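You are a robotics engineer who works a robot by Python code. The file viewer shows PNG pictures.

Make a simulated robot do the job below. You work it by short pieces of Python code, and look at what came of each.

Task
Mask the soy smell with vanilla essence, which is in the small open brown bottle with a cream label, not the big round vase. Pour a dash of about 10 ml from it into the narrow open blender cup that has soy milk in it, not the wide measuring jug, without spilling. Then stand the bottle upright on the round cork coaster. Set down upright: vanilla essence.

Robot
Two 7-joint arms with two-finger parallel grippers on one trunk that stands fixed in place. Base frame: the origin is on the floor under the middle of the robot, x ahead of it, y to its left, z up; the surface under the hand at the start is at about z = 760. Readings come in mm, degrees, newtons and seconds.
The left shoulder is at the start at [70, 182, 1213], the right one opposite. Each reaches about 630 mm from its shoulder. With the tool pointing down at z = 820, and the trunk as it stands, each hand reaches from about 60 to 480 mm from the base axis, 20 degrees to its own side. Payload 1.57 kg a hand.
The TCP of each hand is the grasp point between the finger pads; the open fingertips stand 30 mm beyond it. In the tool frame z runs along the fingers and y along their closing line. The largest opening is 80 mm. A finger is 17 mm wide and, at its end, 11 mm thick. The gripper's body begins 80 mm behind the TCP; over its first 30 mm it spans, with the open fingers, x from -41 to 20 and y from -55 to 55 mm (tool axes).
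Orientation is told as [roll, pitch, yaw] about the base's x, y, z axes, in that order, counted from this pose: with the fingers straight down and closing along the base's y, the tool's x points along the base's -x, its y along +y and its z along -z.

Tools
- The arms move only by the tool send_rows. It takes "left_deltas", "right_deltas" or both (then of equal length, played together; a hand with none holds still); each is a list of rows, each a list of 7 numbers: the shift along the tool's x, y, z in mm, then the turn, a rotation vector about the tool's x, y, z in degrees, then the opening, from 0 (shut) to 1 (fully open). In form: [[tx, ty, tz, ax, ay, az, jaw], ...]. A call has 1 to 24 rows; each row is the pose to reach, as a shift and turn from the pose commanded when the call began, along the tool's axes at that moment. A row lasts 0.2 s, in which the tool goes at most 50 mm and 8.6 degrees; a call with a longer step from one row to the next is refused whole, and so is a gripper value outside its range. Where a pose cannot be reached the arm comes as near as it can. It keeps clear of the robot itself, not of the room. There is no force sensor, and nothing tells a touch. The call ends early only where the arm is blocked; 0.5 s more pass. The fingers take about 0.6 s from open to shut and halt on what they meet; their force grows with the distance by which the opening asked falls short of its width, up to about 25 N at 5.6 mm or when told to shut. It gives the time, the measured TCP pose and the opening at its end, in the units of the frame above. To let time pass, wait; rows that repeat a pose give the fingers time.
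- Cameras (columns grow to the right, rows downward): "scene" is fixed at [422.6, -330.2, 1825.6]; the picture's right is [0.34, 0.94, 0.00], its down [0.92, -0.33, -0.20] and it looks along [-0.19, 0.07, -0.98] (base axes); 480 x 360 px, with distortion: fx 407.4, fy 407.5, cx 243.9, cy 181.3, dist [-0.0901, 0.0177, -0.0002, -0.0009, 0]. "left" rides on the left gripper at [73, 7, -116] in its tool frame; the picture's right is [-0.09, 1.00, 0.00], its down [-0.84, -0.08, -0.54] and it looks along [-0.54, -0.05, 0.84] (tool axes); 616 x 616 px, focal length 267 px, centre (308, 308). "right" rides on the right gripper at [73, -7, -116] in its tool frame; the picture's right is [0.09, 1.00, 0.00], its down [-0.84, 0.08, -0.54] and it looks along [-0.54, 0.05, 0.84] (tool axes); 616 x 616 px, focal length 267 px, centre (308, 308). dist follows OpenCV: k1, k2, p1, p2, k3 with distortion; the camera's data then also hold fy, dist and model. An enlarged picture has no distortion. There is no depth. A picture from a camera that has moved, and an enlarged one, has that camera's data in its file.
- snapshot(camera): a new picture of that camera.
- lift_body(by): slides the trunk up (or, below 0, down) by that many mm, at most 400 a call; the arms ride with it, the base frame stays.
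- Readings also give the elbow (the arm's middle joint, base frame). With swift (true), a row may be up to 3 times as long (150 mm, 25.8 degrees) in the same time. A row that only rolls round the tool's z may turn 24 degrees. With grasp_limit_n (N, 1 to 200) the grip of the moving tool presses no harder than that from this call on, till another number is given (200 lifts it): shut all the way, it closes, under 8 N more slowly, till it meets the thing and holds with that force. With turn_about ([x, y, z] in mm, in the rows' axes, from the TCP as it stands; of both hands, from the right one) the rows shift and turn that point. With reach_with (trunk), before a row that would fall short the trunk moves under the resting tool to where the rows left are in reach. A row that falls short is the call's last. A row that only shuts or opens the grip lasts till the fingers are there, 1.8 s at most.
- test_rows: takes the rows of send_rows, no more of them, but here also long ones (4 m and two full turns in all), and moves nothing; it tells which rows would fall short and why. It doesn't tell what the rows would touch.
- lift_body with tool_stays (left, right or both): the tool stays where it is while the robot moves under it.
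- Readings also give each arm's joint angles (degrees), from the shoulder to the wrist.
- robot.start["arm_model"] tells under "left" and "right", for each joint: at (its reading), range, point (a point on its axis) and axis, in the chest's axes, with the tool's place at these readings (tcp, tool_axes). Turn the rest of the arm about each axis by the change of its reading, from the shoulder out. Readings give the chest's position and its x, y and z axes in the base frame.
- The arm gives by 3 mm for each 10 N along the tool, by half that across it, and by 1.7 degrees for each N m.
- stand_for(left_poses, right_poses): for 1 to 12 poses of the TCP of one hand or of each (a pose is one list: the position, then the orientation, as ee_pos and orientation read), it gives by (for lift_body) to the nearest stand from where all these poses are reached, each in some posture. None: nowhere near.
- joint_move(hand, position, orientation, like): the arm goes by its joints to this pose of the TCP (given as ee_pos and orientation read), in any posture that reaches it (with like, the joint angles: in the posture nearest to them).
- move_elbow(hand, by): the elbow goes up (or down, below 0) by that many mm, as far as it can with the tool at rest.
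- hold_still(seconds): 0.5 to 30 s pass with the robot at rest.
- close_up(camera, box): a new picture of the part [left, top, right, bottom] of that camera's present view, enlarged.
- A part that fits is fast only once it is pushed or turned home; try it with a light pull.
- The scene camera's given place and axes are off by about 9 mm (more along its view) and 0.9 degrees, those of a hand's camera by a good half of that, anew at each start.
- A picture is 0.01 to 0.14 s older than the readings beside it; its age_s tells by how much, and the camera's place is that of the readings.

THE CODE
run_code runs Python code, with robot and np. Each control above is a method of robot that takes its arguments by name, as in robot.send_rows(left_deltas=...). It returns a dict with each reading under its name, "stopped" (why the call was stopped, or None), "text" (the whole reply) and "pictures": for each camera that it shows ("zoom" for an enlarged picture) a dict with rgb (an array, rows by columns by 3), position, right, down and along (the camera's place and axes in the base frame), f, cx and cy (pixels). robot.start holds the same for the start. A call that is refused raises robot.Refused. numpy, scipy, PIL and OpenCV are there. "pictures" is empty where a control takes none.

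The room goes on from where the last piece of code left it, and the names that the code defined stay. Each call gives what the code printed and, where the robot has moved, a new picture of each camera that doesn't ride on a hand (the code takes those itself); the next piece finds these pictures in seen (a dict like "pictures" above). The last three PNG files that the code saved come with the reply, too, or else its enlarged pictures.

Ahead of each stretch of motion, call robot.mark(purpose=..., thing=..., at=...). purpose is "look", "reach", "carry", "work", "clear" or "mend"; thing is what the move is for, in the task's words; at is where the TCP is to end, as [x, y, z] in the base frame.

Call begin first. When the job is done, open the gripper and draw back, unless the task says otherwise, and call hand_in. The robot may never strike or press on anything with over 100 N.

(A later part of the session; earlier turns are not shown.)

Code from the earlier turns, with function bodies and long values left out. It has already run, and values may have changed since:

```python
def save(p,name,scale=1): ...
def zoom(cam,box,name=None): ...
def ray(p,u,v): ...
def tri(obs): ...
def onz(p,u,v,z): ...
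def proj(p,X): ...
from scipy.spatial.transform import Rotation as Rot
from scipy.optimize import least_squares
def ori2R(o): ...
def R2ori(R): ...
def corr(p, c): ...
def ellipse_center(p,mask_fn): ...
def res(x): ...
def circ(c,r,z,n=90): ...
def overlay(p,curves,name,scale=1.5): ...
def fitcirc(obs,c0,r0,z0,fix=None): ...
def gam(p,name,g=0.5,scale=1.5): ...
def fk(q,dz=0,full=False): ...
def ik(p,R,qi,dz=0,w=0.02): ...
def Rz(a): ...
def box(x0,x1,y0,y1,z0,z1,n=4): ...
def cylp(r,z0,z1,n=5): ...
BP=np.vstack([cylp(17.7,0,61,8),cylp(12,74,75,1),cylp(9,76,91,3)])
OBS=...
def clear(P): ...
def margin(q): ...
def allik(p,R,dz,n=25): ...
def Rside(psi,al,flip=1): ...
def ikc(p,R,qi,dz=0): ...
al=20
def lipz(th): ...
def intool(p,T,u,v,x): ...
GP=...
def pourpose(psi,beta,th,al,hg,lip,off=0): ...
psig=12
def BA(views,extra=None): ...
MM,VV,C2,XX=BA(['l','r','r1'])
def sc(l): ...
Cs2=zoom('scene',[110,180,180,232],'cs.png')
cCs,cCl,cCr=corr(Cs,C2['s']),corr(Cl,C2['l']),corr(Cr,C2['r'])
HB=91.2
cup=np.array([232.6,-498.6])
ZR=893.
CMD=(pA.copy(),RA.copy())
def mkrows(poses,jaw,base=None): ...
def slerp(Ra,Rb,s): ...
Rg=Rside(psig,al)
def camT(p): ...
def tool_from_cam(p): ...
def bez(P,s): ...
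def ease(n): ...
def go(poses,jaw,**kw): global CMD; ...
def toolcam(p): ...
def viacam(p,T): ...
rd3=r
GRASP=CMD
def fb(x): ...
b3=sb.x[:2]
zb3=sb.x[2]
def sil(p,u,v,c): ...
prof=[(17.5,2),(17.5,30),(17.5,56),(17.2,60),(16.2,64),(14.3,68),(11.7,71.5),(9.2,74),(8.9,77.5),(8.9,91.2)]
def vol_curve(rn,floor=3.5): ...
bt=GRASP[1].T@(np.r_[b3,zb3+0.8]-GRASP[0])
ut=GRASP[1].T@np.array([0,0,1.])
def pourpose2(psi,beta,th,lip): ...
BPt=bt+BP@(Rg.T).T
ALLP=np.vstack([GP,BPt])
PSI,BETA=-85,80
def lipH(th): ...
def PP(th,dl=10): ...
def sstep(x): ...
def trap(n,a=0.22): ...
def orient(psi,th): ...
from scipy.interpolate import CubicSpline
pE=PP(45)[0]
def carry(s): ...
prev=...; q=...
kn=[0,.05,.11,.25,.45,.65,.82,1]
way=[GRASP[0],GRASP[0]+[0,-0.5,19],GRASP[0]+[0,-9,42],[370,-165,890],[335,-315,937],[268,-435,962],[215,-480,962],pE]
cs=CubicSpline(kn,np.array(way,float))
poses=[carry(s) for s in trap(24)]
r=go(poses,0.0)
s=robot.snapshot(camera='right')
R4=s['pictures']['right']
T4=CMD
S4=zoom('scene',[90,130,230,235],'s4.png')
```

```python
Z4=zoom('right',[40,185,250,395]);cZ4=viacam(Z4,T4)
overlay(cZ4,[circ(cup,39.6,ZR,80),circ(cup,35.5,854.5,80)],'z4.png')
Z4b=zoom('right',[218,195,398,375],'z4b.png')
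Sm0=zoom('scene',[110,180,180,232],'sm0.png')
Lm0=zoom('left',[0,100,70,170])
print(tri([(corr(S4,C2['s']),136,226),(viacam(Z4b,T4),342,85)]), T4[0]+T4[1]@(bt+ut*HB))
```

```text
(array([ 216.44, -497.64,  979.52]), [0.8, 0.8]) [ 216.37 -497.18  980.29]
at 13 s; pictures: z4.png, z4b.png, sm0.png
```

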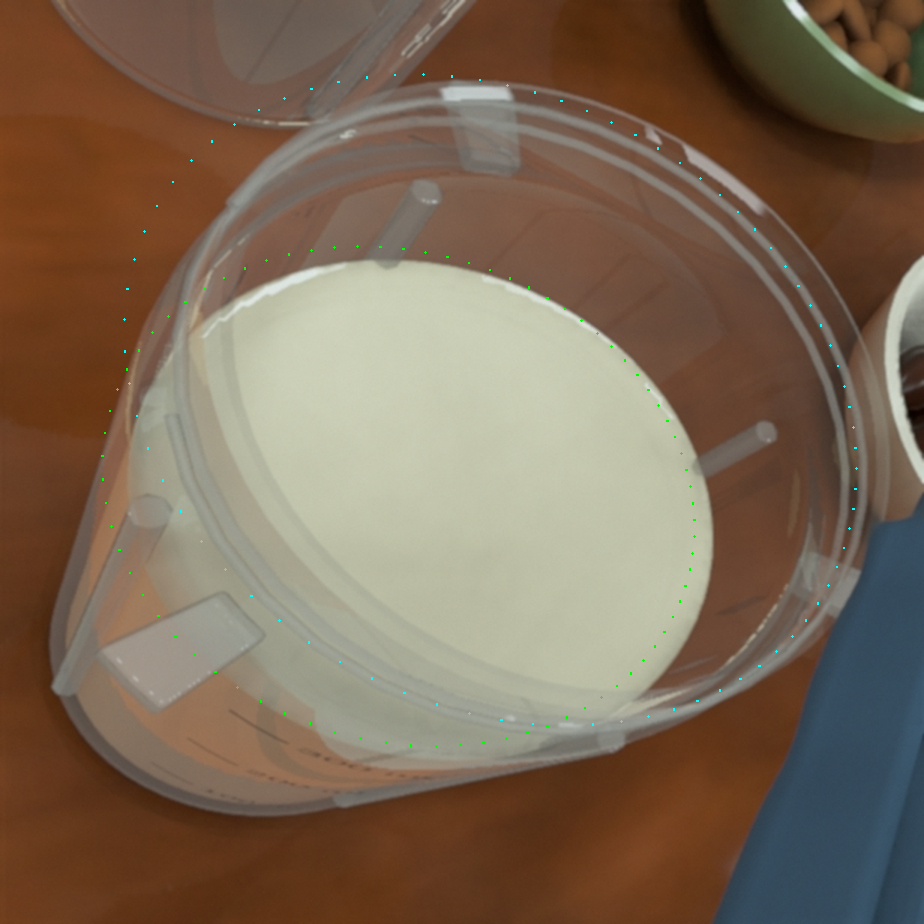

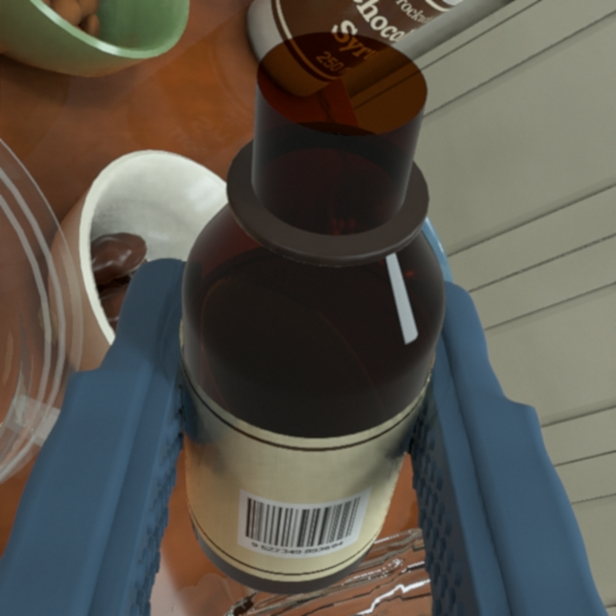

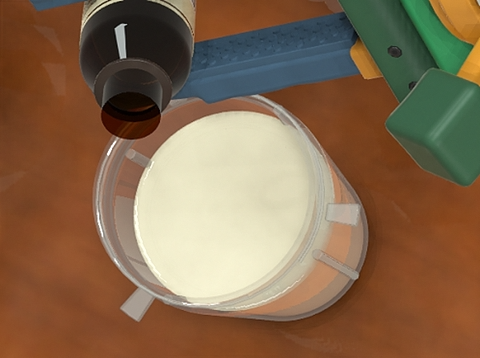

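```python
cS=corr(Cs2,C2['s'])
m=fitcirc([(cZ4,sc([(400,260),(600,332),(712,530),(680,640),(260,293),(620,708)])),(cS,[(133,210),(160,143),(235,111),(200,297),(145,258)])],cup,35,855);print('milk',m)
m1=fitcirc([(cZ4,sc([(400,260),(600,332),(712,530),(680,640),(260,293),(620,708),(133,440),(400,765),(250,700)]))],cup,35,855,fix=m[0][:2]);print('milk',m1)
rm=fitcirc([(cZ4,sc([(480,80),(690,143),(800,255),(888,450),(850,600),(330,112),(240,205)])),(cS,[(93,190),(125,122),(210,85),(120,268),(190,309)]),(cCr,[(85,270),(115,160),(215,97),(130,420),(230,510)])],cup,39,893);print('rim',rm)
overlay(cZ4,[circ(rm[0][:2],rm[0][2],rm[0][3],120),circ(m[0][:2],m[0][2],m[0][3],120)],'z4.png')
```

```text
milk (array([ 229.88, -498.66,   34.59,  856.17]), array([ 0. , -0.2,  0.5,  0.3, -0.3,  1.1, -0. , -0.6, -1.4, -0.1,  0.6]))
milk (array([ 232.6 , 4588.04,   36.07,  853.28]), array([-0.1,  0.4,  0.6, -0.3, -1.1, -0. , -0.7,  1.1,  0.1]))
rim (array([ 231.58, -498.51,   37.45,  899.73]), array([-1.2,  0.3, -0.9,  1.8,  2.1, -1.6, -2.1, -0.1, -0.9, -0.9, -0.1,  2.5, -0.1, -1. , -0.9,  1.3,  1.8]))
at 13 s; pictures: z4.png
```

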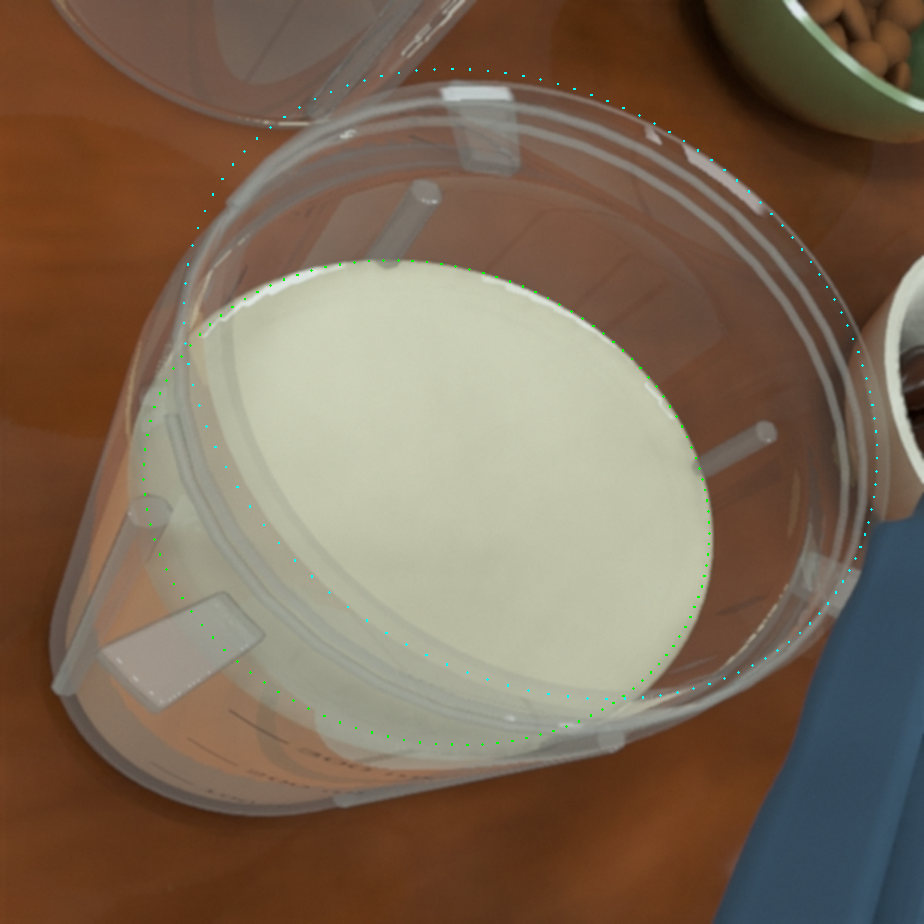

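```python
mp=sc([(400,260),(600,332),(712,530),(680,640),(260,293),(620,708),(133,440),(400,765),(250,700),(500,278),(685,430)])
rp=sc([(480,80),(690,143),(800,255),(888,450),(850,600),(330,112),(240,205),(220,330),(330,590),(450,657),(590,692)])
def f(x):
    o=[np.linalg.norm(onz(cZ4,u,v,x[2])[:2]-x[:2])-35.7 for u,v in mp]
    o+=[np.linalg.norm(onz(cZ4,u,v,x[3])[:2]-x[:2])-x[4] for u,v in rp]
    return o
s_=least_squares(f,[230,-498,855,895,38]);print(s_.x,np.round(s_.fun,1))
xx=s_.x
overlay(cZ4,[circ(xx[:2],xx[4],xx[3],120),circ(xx[:2],35.7,xx[2],120)],'z4.png')
print('tab',tri([(cZ4,130/1.5,680/1.5),(cS,358,213)]),tri([(cZ4,148/1.5,511/1.5),(cS,317,255)]),tri([(cZ4,766/1.5,432/1.5),(cS,130,153)]))
```

```text
[ 229.94 -497.7   855.44  901.25   36.74] [-0.   0.2  0.2 -0.6 -1.  -0.3 -0.5  1.   0.2  0.2  0.4  0.4  0.7 -1.5  0.2  0.5  0.5  0.2 -0.5  0.9 -0.3 -1. ]
tab (array([ 250.5 , -455.89,  871.07]), [0.7, 0.7]) (array([ 258.2 , -474.95,  863.29]), [0.9, 0.9]) (array([ 203.15, -523.64,  872.08]), [1.2, 1.2])
at 13 s; pictures: z4.png
```

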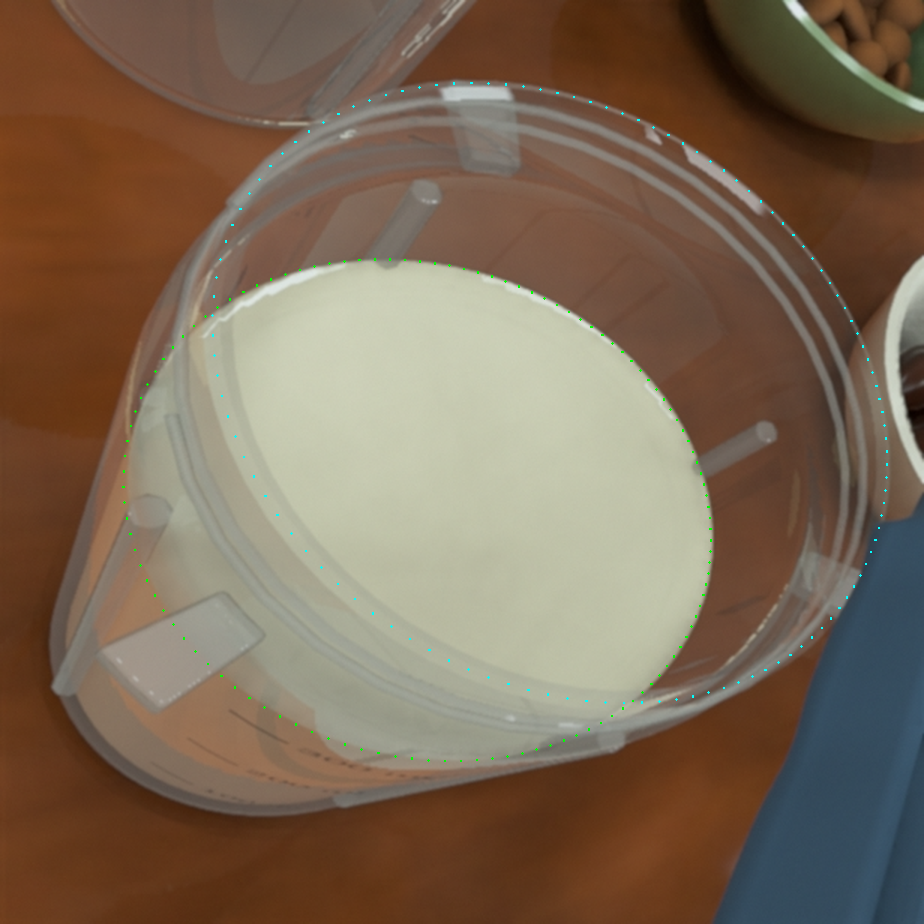

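```python
cup=np.array([230.3,-498.]);ZR=901.
OBS.update({'cup':(cup,37.5,ZR),'cupb':(cup,41,894),'tabs':(cup,53,886),'glass1':((118.5,-434),45,892)})
def lipH(th): return np.interp(th,[0,15,30,45,60,70,76,82,88,100],[114,109,96,78,59,46,38,31,25,24])
def PP(th,dl=9):
    a=np.radians(PSI+BETA);return pourpose2(PSI,BETA,th,np.r_[cup-dl*np.array([np.cos(a),np.sin(a)]),ZR+lipH(th)])
for th in (45,60,70,78,82,86,90):
    p,R=PP(th);print(th,np.round(p),clear(p+ALLP@R.T))
ths=45+33*np.array([.1,.3,.52,.72,.87,.96,1])
d0=CMD[0]-PP(45)[0]
poses=[(PP(t)[0]+d0*(1-(t-45)/33)**2,PP(t)[1]) for t in ths]
t=robot.test_rows(right_deltas=mkrows(poses+[PP(84),PP(90)],0.0));print(t['text'])
assert 'every row' in t['text']
robot.mark(purpose='work',thing='pour vanilla essence into the blender cup',at=[float(v) for v in PP(86)[0]])
r=go(poses,0.0)
s=robot.snapshot(camera='right');R5=s['pictures']['right'];save(R5,'right.png',1.5);rd5=r;T5=CMD
S5=zoom('scene',[110,170,190,230],'s5.png')
L5=zoom('left',[0,100,70,170],'l5.png')
```

```text
45 [ 178. -488.  950.] {'cup': 14, 'tabs': 26, 'glass1': 26, 'glass2': 64, 'lid1': 95, 'blender': 340, 'cupb': 20, 'table': 147}
60 [ 172. -487.  943.] {'cup': 16, 'tabs': 21, 'glass1': 20, 'glass2': 57, 'lid1': 101, 'blender': 320, 'cupb': 20, 'table': 144}
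70 [ 170. -487.  939.] {'cup': 12, 'tabs': 20, 'glass1': 19, 'glass2': 53, 'lid1': 96, 'blender': 304, 'cupb': 18, 'table': 141}
78 [ 170. -487.  936.] {'cup': 11, 'tabs': 18, 'glass1': 19, 'glass2': 50, 'lid1': 92, 'blender': 293, 'cupb': 14, 'table': 139}
82 [ 170. -487.  935.] {'cup': 12, 'tabs': 18, 'glass1': 21, 'glass2': 50, 'lid1': 91, 'blender': 288, 'cupb': 13, 'table': 139}
86 [ 170. -487.  934.] {'cup': 13, 'tabs': 17, 'glass1': 20, 'glass2': 49, 'lid1': 90, 'blender': 282, 'cupb': 13, 'table': 140}
90 [ 170. -487.  936.] {'cup': 15, 'tabs': 18, 'glass1': 20, 'glass2': 50, 'lid1': 89, 'blender': 278, 'cupb': 15, 'table': 141}
every row is in reach
t 15.1 pos [170.5, -489.3, 935.9] cmd [ 169.5  -486.78  935.81] ori err [ 0.02  0.2  -0.13] gap 33.8 q [-9.6, 13.4, 17.5, 97.1, 118.7, 98.1, 8.4] chest [1.5, -2.4, 1212.5]
at 16 s; pictures: scene, right.png, s5.png, l5.png
```

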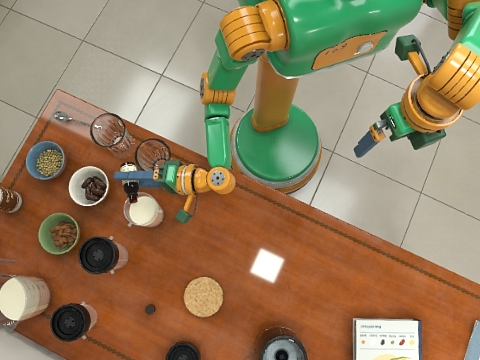

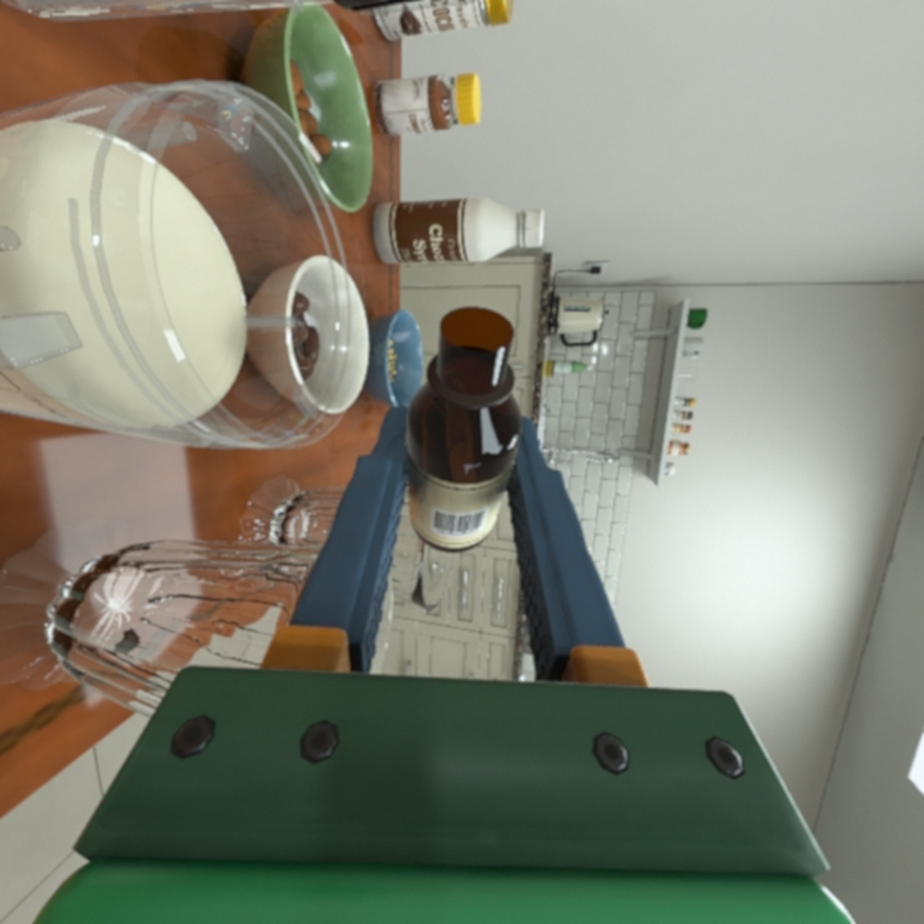

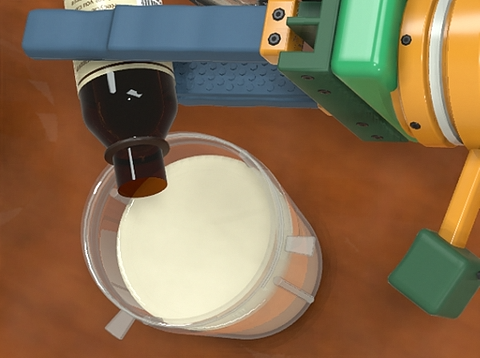

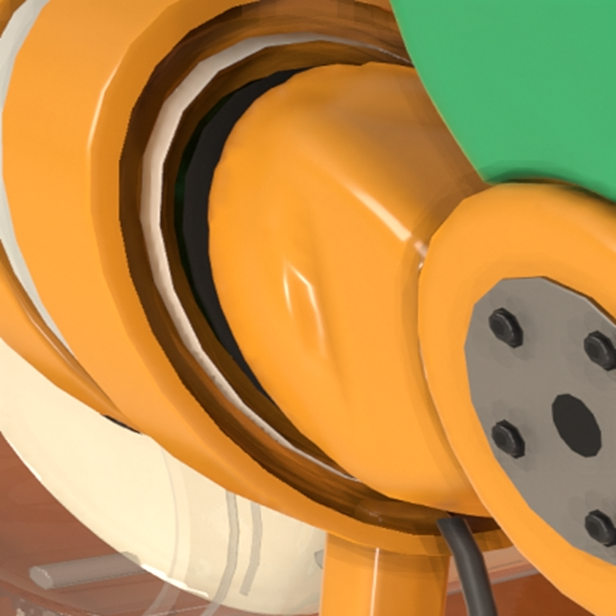

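```python
N5=zoom('right',[262,195,372,305]);gam(N5,'n5.png',.5)
M5=zoom('right',[130,150,250,270],'m5.png')
Z5=zoom('right',[0,40,270,310]);cZ5=viacam(Z5,T5)
lip=T5[0]+T5[1]@(bt+ut*HB);print('mouth',lip)
overlay(cZ5,[circ(cup,37,ZR,120),circ(cup,35.7,855.4,120),np.array([[lip[0]+2,lip[1],z] for z in np.arange(855,935,3)])],'z5.png')
Sm5=zoom('scene',[110,180,180,232]);Lm5=L5
```

```text
mouth [ 219.49 -497.05  945.37]
at 16 s; pictures: n5.png, m5.png, z5.png
```

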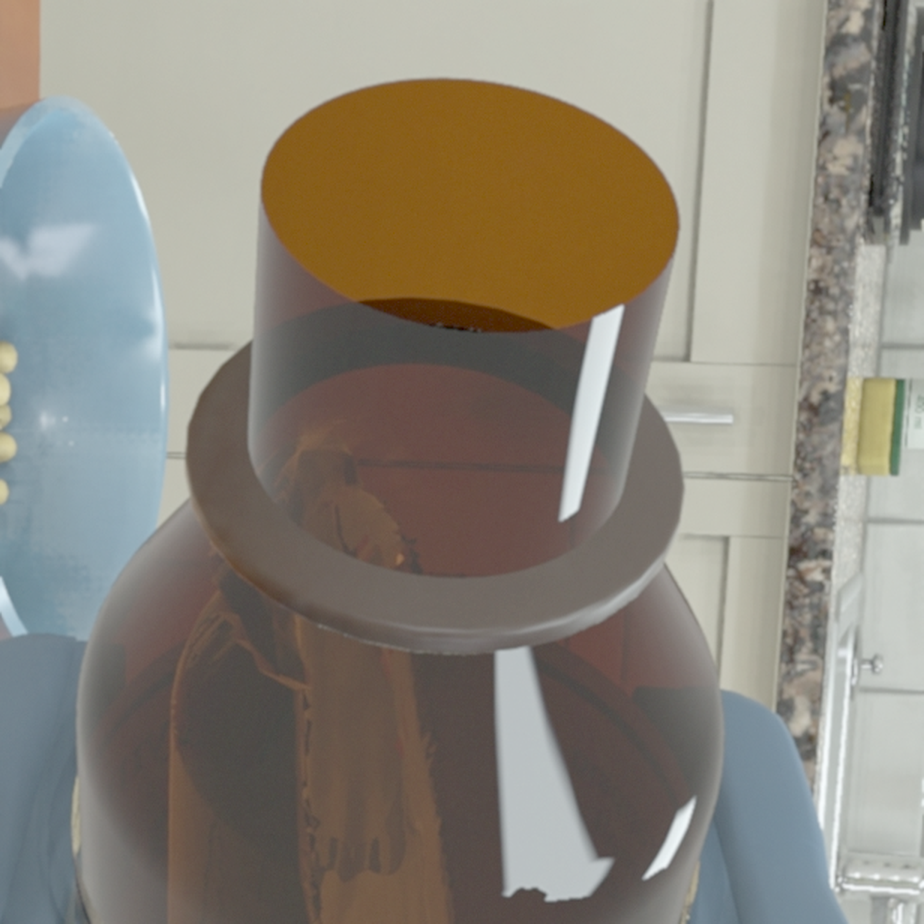

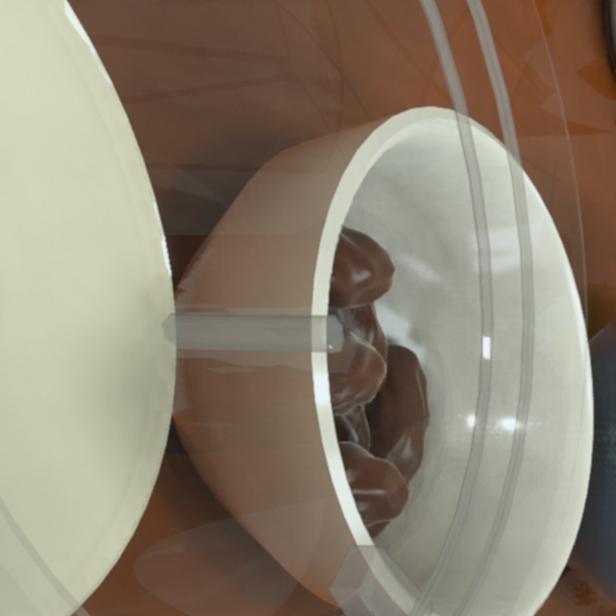

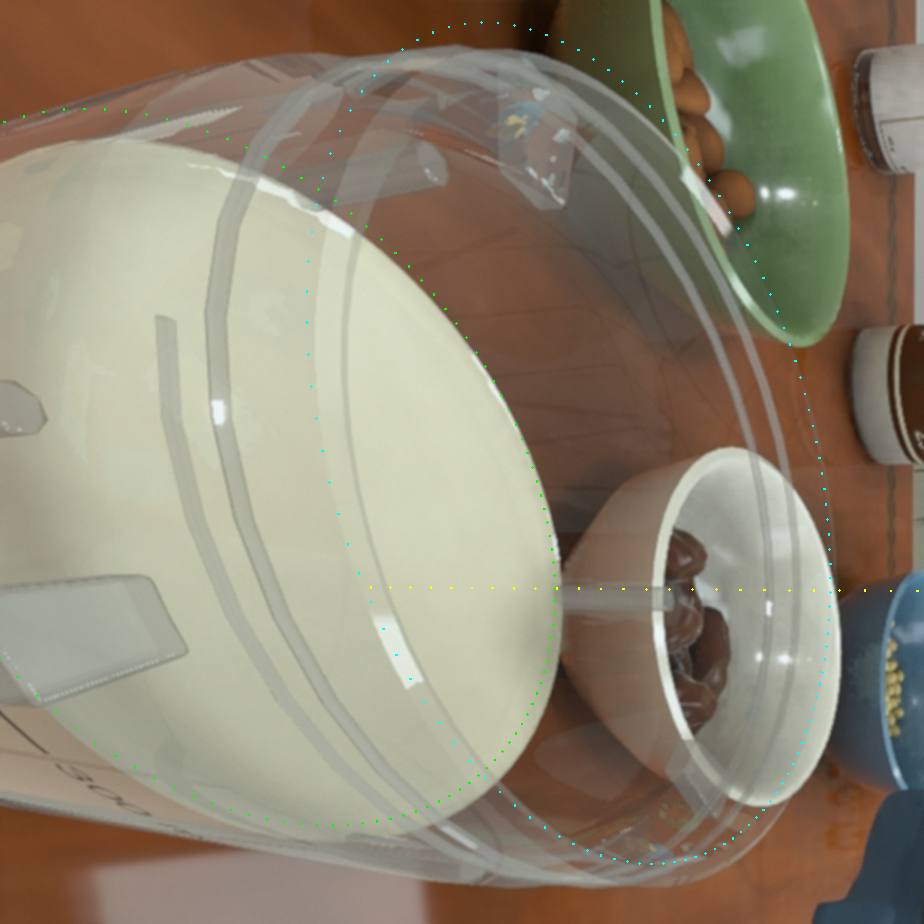

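```python
poses=[PP(t,10) for t in (79.2,80.8,82.2,83.4,84.4,85)]
robot.mark(purpose='work',thing='pour vanilla essence into the blender cup',at=[float(v) for v in poses[-1][0]])
r=go(poses,0.0);T6=CMD
Z6=zoom('right',[100,130,370,400],'z6.png')
M6=zoom('right',[130,150,250,270],'m6.png')
N6=zoom('right',[262,195,372,305]);gam(N6,'n6.png',.5)
```

```text
t 17.1 pos [169.8, -486.2, 935.8] cmd [ 168.79 -486.71  934.55] ori err [ 0.14  0.05 -0.11] gap 33.8 q [-8.5, 14.0, 16.1, 93.7, 117.3, 99.5, 4.2] chest [1.5, -2.5, 1212.6]
at 18 s; pictures: scene, z6.png, m6.png, n6.png
```

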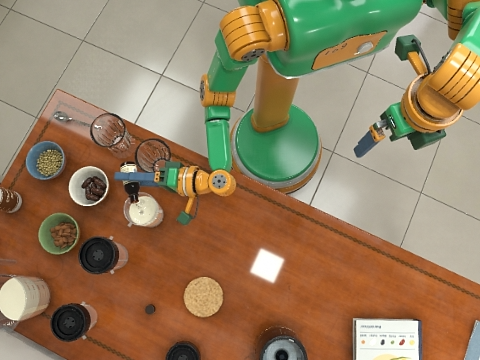

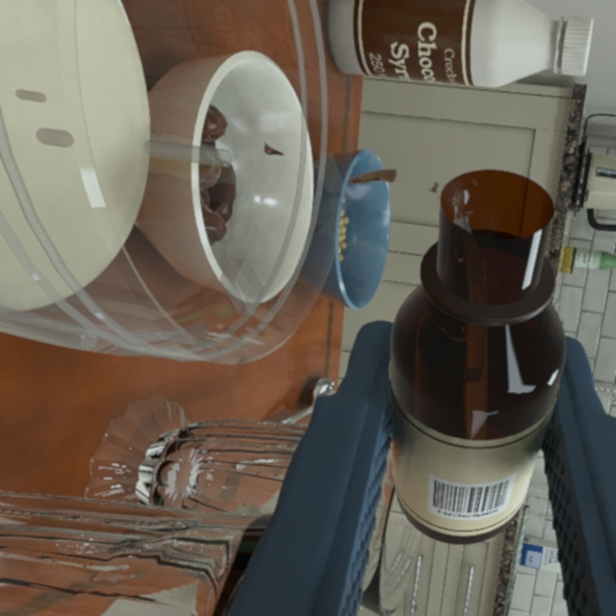

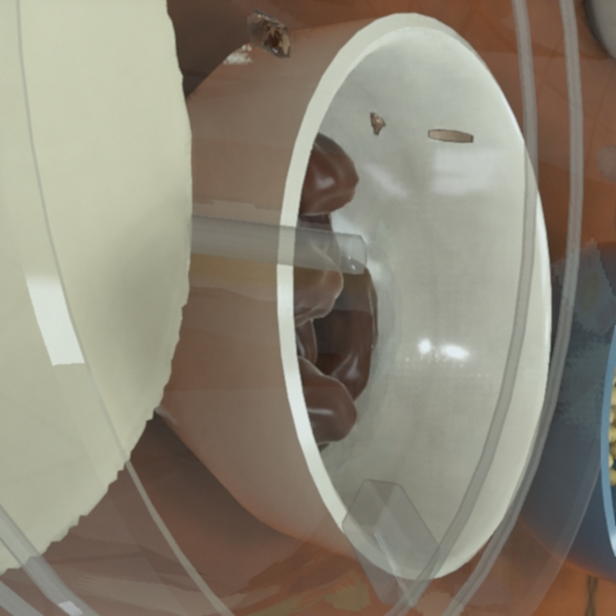

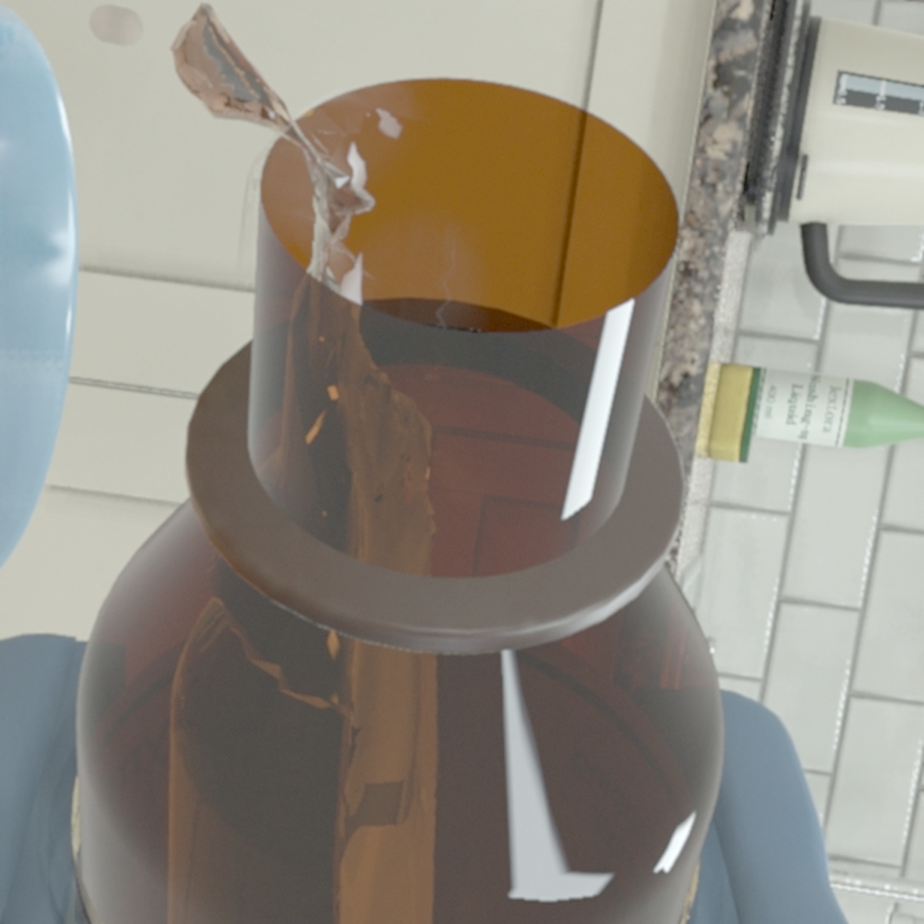

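```python
M7=zoom('right',[130,130,250,250],'m7.png')
N7=zoom('right',[232,175,372,315]);gam(N7,'n7.png',.5)
Sm7=zoom('scene',[110,180,180,232],'sm7.png')
def onvert(p,u,v,c):
    o,d=ray(p,u,v);t=-((o[:2]-c)@d[:2])/(d[:2]@d[:2]);return o+d*t
ribc=np.array([202.,-523.5])
def riblen(p,T,a,b):
    q=viacam(p,T);A=onvert(q,*a,ribc);B=onvert(q,*b,ribc);return A,B,B[2]-A[2]
print(riblen(M5,T5,(176,332),(343,333)))
print(riblen(M6,T6,(191,235),(366,254)))
```

```text
(array([ 200.71, -522.51,  854.34]), array([ 200.75, -522.54,  874.26]), np.float64(19.922500586192996))
(array([ 201.16, -522.84,  856.28]), array([ 201.28, -522.94,  874.72]), np.float64(18.437735098212443))
at 21 s; pictures: m7.png, n7.png, sm7.png
```

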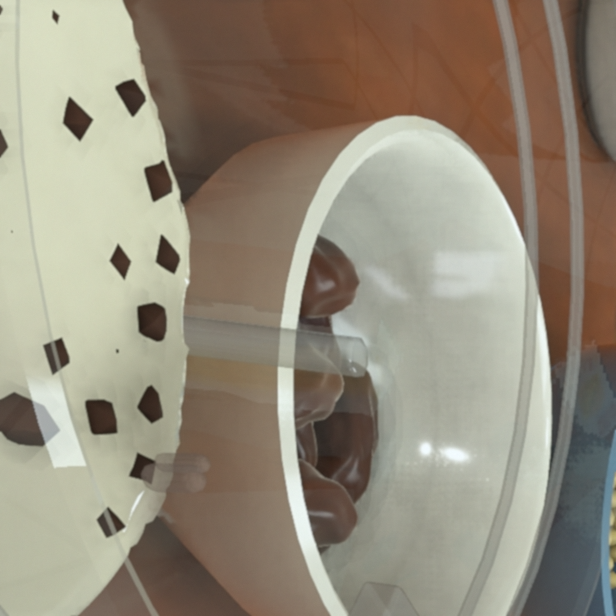

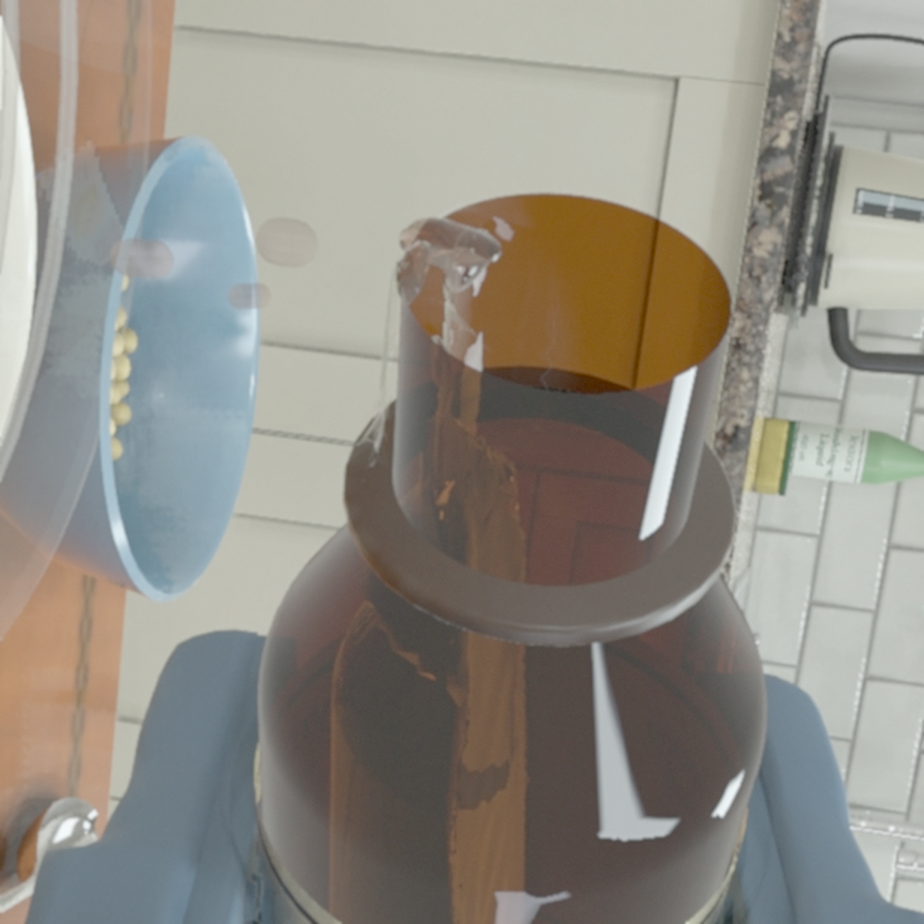

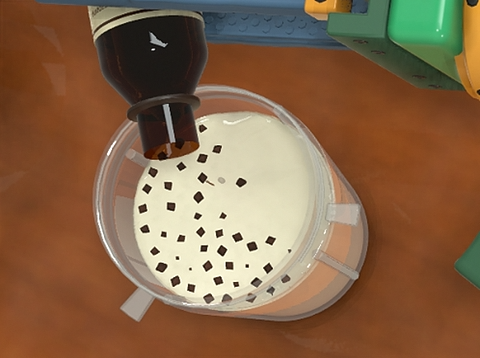

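```python
N8=zoom('right',[262,225,372,335])
zs_=np.arange(3.75,91.2,.5);ro_=np.interp(zs_,[p[1] for p in prof],[p[0] for p in prof]);ri_=np.maximum(ro_-2,7)
btv=GRASP[1].T@(np.r_[b3,zb3]-GRASP[0])   # base in the tool frame as the camera sees it
def surf(T,V):
    base=T[0]+T[1]@btv;u=T[1]@ut;ct=u[2];st_=np.sqrt(1-ct*ct)
    ex=(u*ct-np.array([0,0,1]))/st_;ey=np.cross(u,ex)   # ex points down
    def vol(h):
        w=np.clip((zs_*ct-h)/st_/ri_,-1,1);return (ri_**2*(np.arccos(w)-w*np.sqrt(1-w*w))).sum()*.5/1000
    from scipy.optimize import brentq
    h=brentq(lambda h:vol(h)-V,-30,100);xc=(zs_*ct-h)/st_;ok=np.abs(xc)<ri_;y=np.sqrt(ri_[ok]**2-xc[ok]**2)
    c=base+np.outer(zs_[ok],u)+np.outer(xc[ok],ex)
    return np.vstack([c+np.outer(y,ey),c-np.outer(y,ey)])
def ovg(p,T,Vs,name):
    q=viacam(p,T);q['rgb']=(np.clip(p['rgb']/255.,0,1)**.5*255);overlay(q,[surf(T,V) for V in Vs],name)
ovg(N5,T5,[25.7,20.7],'o5.png');ovg(N6,T6,[25.7,20.7,15.7],'o6.png');ovg(N8,T6,[25.7,20.7,15.7],'o8.png')
```

```text
at 24 s; pictures: o5.png, o6.png, o8.png
```

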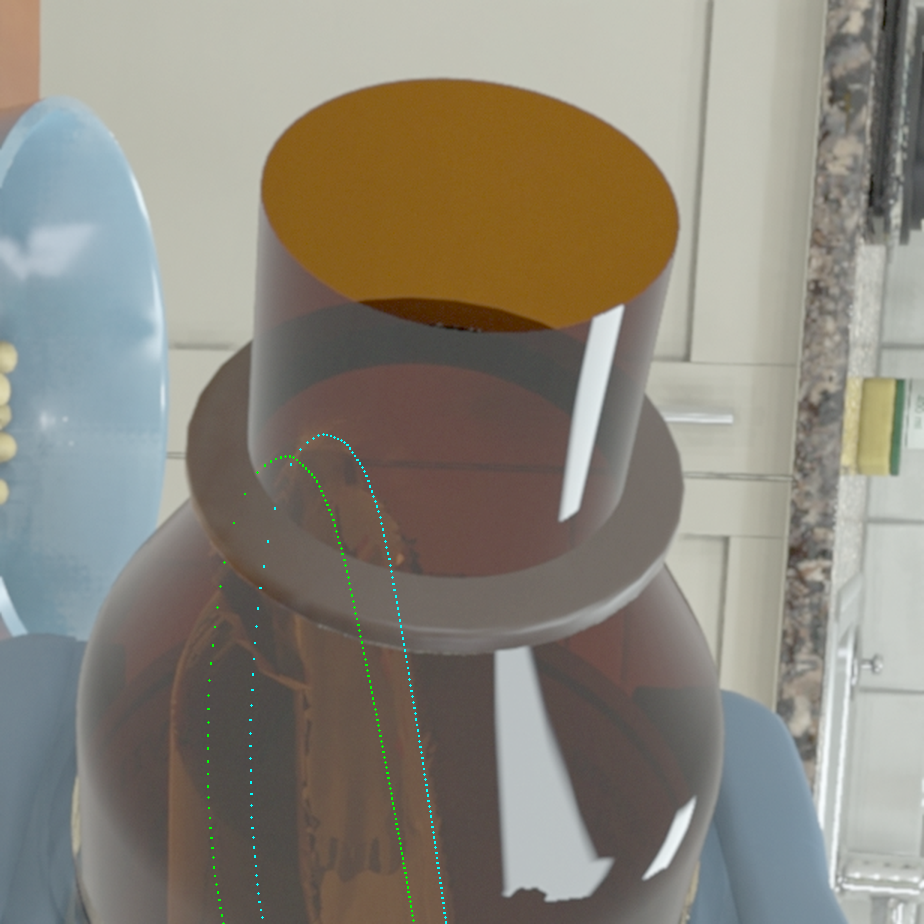

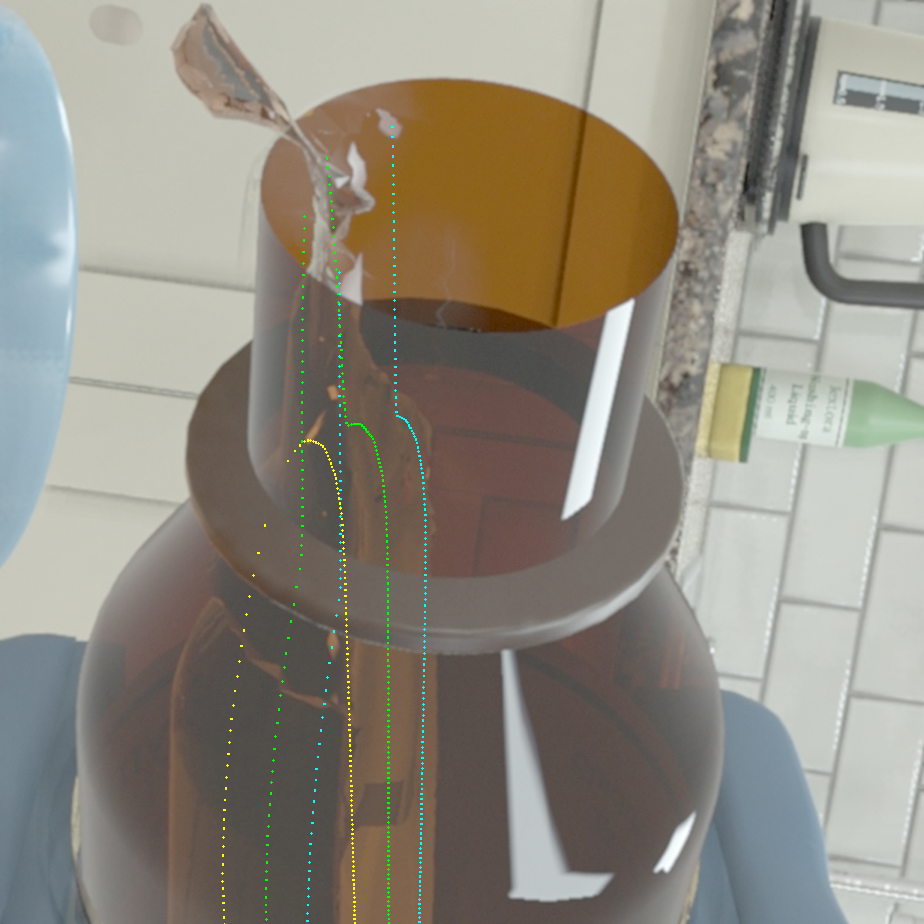

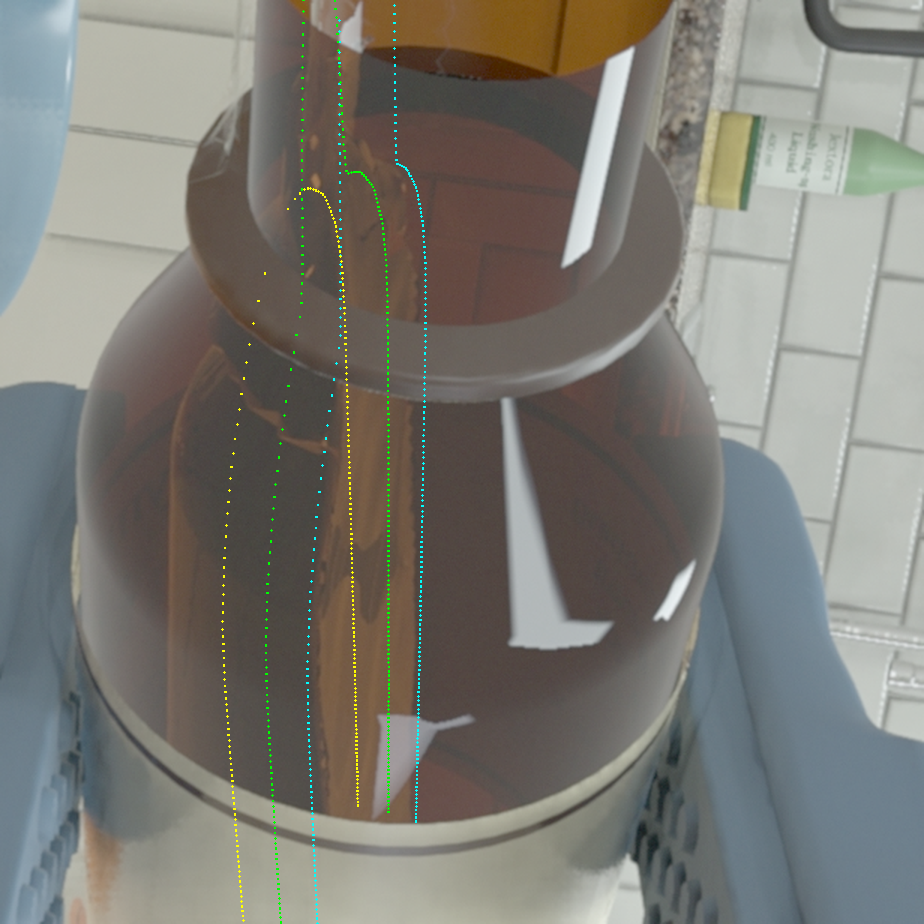

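```python
print(clear(PP(88,6)[0]+ALLP@PP(88,6)[1].T))
poses=[PP(t,dl) for t,dl in ((85.8,9),(86.8,7.6),(87.6,6.5),(88,6))]
robot.mark(purpose='work',thing='pour vanilla essence into the blender cup',at=[float(v) for v in poses[-1][0]])
r=go(poses,0.0);T9=CMD
Z9=zoom('right',[100,110,370,380],'z9.png')
N9=zoom('right',[262,225,372,335]);ovg(N9,T9,[25.7,20.7,15.7],'o9.png')
Sm9=zoom('scene',[110,180,180,232],'sm9.png')
```

```text
{'cup': 11, 'tabs': 16, 'glass1': 22, 'glass2': 52, 'lid1': 87, 'blender': 277, 'cupb': 11, 'table': 140}
t 25.2 pos [174.0, -487.3, 934.3] cmd [ 173.14 -487.09  934.28] ori err [ 0.23 -0.02  0.08] gap 33.8 q [-6.9, 14.5, 15.2, 91.0, 116.4, 99.9, 2.3] chest [1.3, -2.4, 1212.6]
at 27 s; pictures: scene, z9.png, o9.png, sm9.png
```

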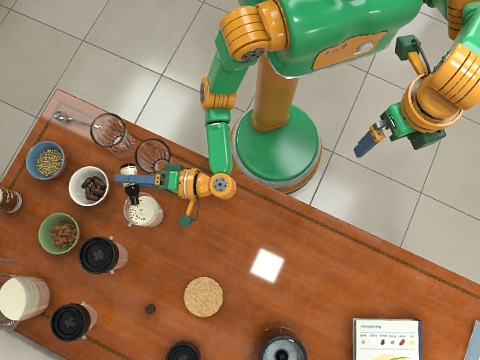

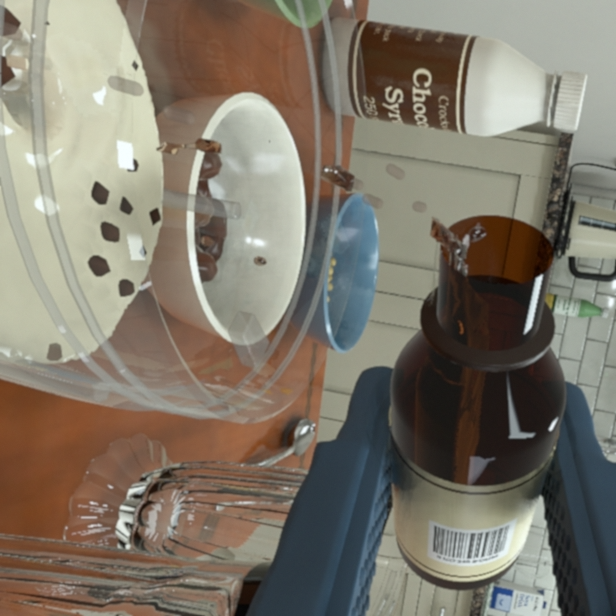

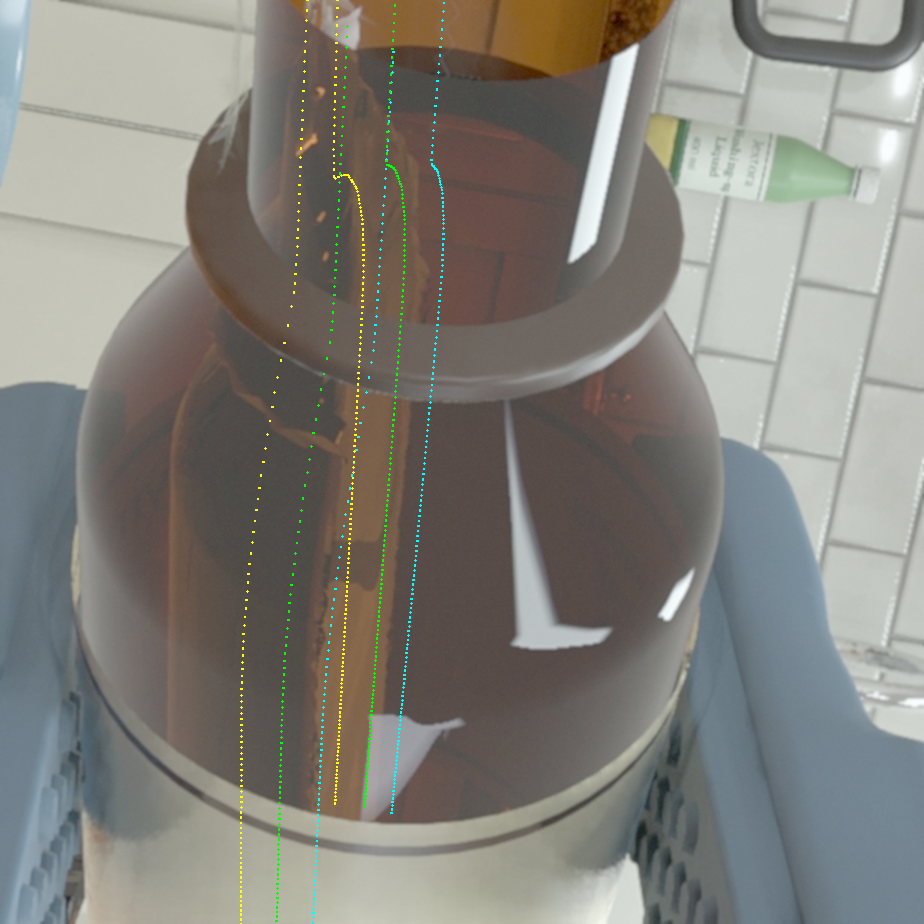

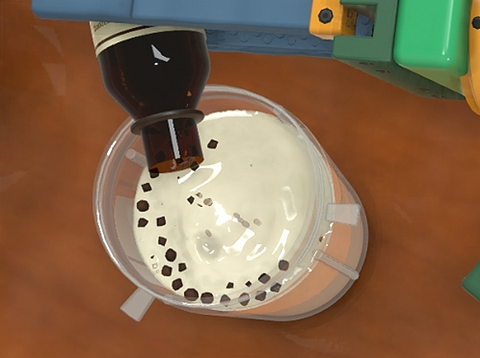

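```python
N10=zoom('right',[262,225,372,335]);ovg(N10,T9,[25.7,20.7,15.7],'o10.png')
Z10=zoom('right',[100,110,370,380],'z10.png')
def edges(p,T,ylo,yhi):
    from scipy.ndimage import gaussian_filter1d as gf
    a=p['rgb'].astype(float);q=viacam(p,T);band=a[ylo:yhi].mean(0);sig=gf(band[:,1]-band[:,2]+.5*(band[:,0]-band[:,2]),1.2);g=np.gradient(sig)
    xn=165+np.argmax(g[165:240]);xf=xn+12+np.argmin(g[xn+12:310]);ym=(ylo+yhi)/2;Vs=np.arange(10,36,2.);N=[];F=[]
    for V in Vs:
        uv=proj(q,surf(T,V));n=len(uv)//2;e=[np.interp(ym,c[np.argsort(c[:,1]),1],c[np.argsort(c[:,1]),0]) for c in (uv[:n],uv[n:])];N.append(min(e));F.append(max(e))
    return xn,xf,round(float(np.interp(xn,N,Vs)),1),round(float(np.interp(xf,F,Vs)),1)
print('N5',edges(N5,T5,590,612),'N6',edges(N6,T6,590,612))
for n,p,T in (('N8',N8,T6),('N9',N9,T9),('N10',N10,T9)): print(n,edges(p,T,422,444))
```

```text
N5 (np.int64(214), np.int64(297), 32.6, 26.1) N6 (np.int64(226), np.int64(288), 29.3, 27.8)
N8 (np.int64(213), np.int64(276), 27.0, 24.8)
N9 (np.int64(214), np.int64(258), 24.8, 22.4)
N10 (np.int64(200), np.int64(247), 22.4, 19.8)
at 30 s; pictures: o10.png, z10.png
```

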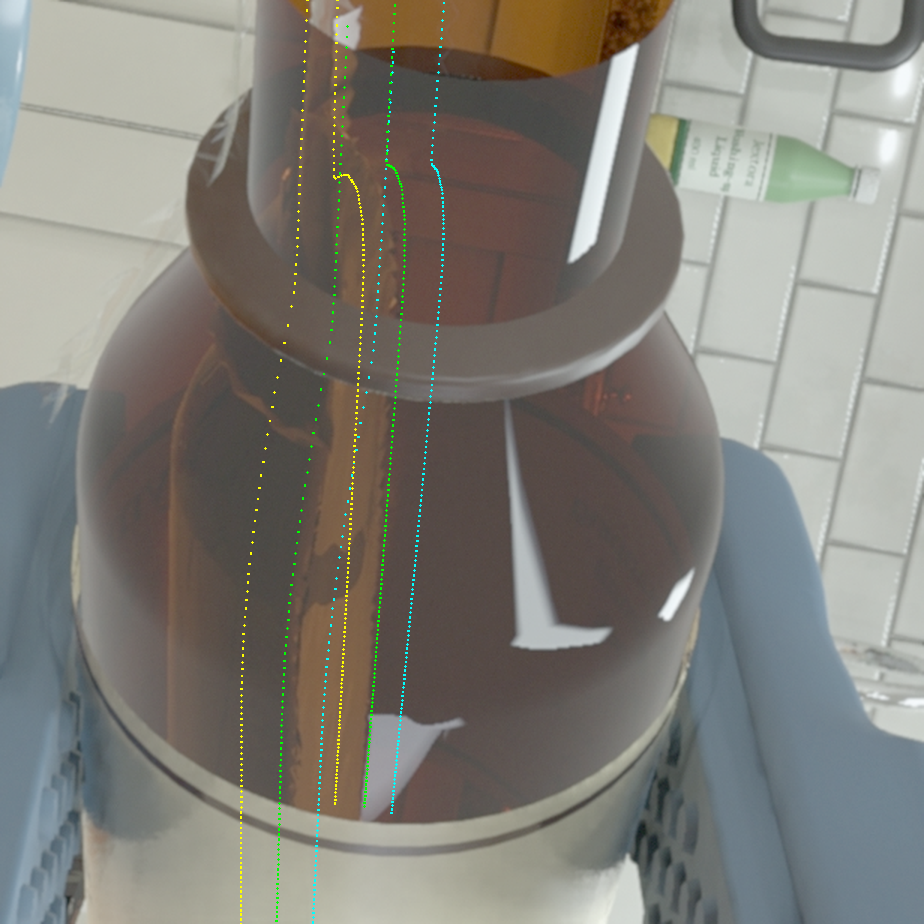

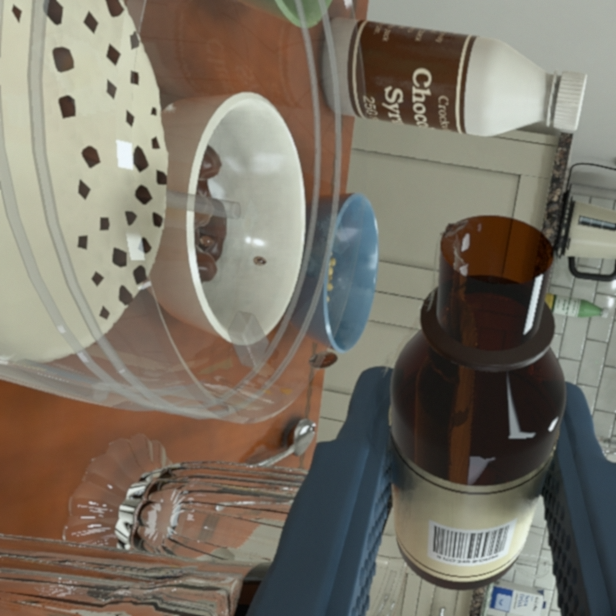

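```python
seq=[(89.4,3.5),(90.2,2),(90.2,2),(90,2),(87,3),(80,6),(72,8),(64,9),(56,9),(48,9),(40,8),(32,7),(24,5),(16,3),(9,1.5),(4,.5),(1,0),(0,0)]
poses=[PP(t,dl) for t,dl in seq]
poses=[(p+[0,0,1.5],R) for p,R in poses]
robot.mark(purpose='work',thing='pour vanilla essence into the blender cup',at=[float(v) for v in poses[-1][0]])
r=go(poses,0.0);T11=CMD
s=robot.snapshot(camera='right');R11=s['pictures']['right'];save(R11,'right.png',1.5)
Z11z=zoom('right',[258,235,358,335]);gam(Z11z,'g1.png',.45)
Sm11=zoom('scene',[100,160,200,235],'sm11.png')
```

```text
t 33.8 pos [221.3, -491.5, 964.6] cmd [ 220.76 -491.26  964.93] ori err [0.29 0.13 0.02] gap 33.8 q [-14.5, -1.2, 33.6, 121.4, 130.7, 65.8, 57.6] chest [1.4, -2.3, 1212.4]
at 34 s; pictures: scene, right.png, g1.png, sm11.png
```

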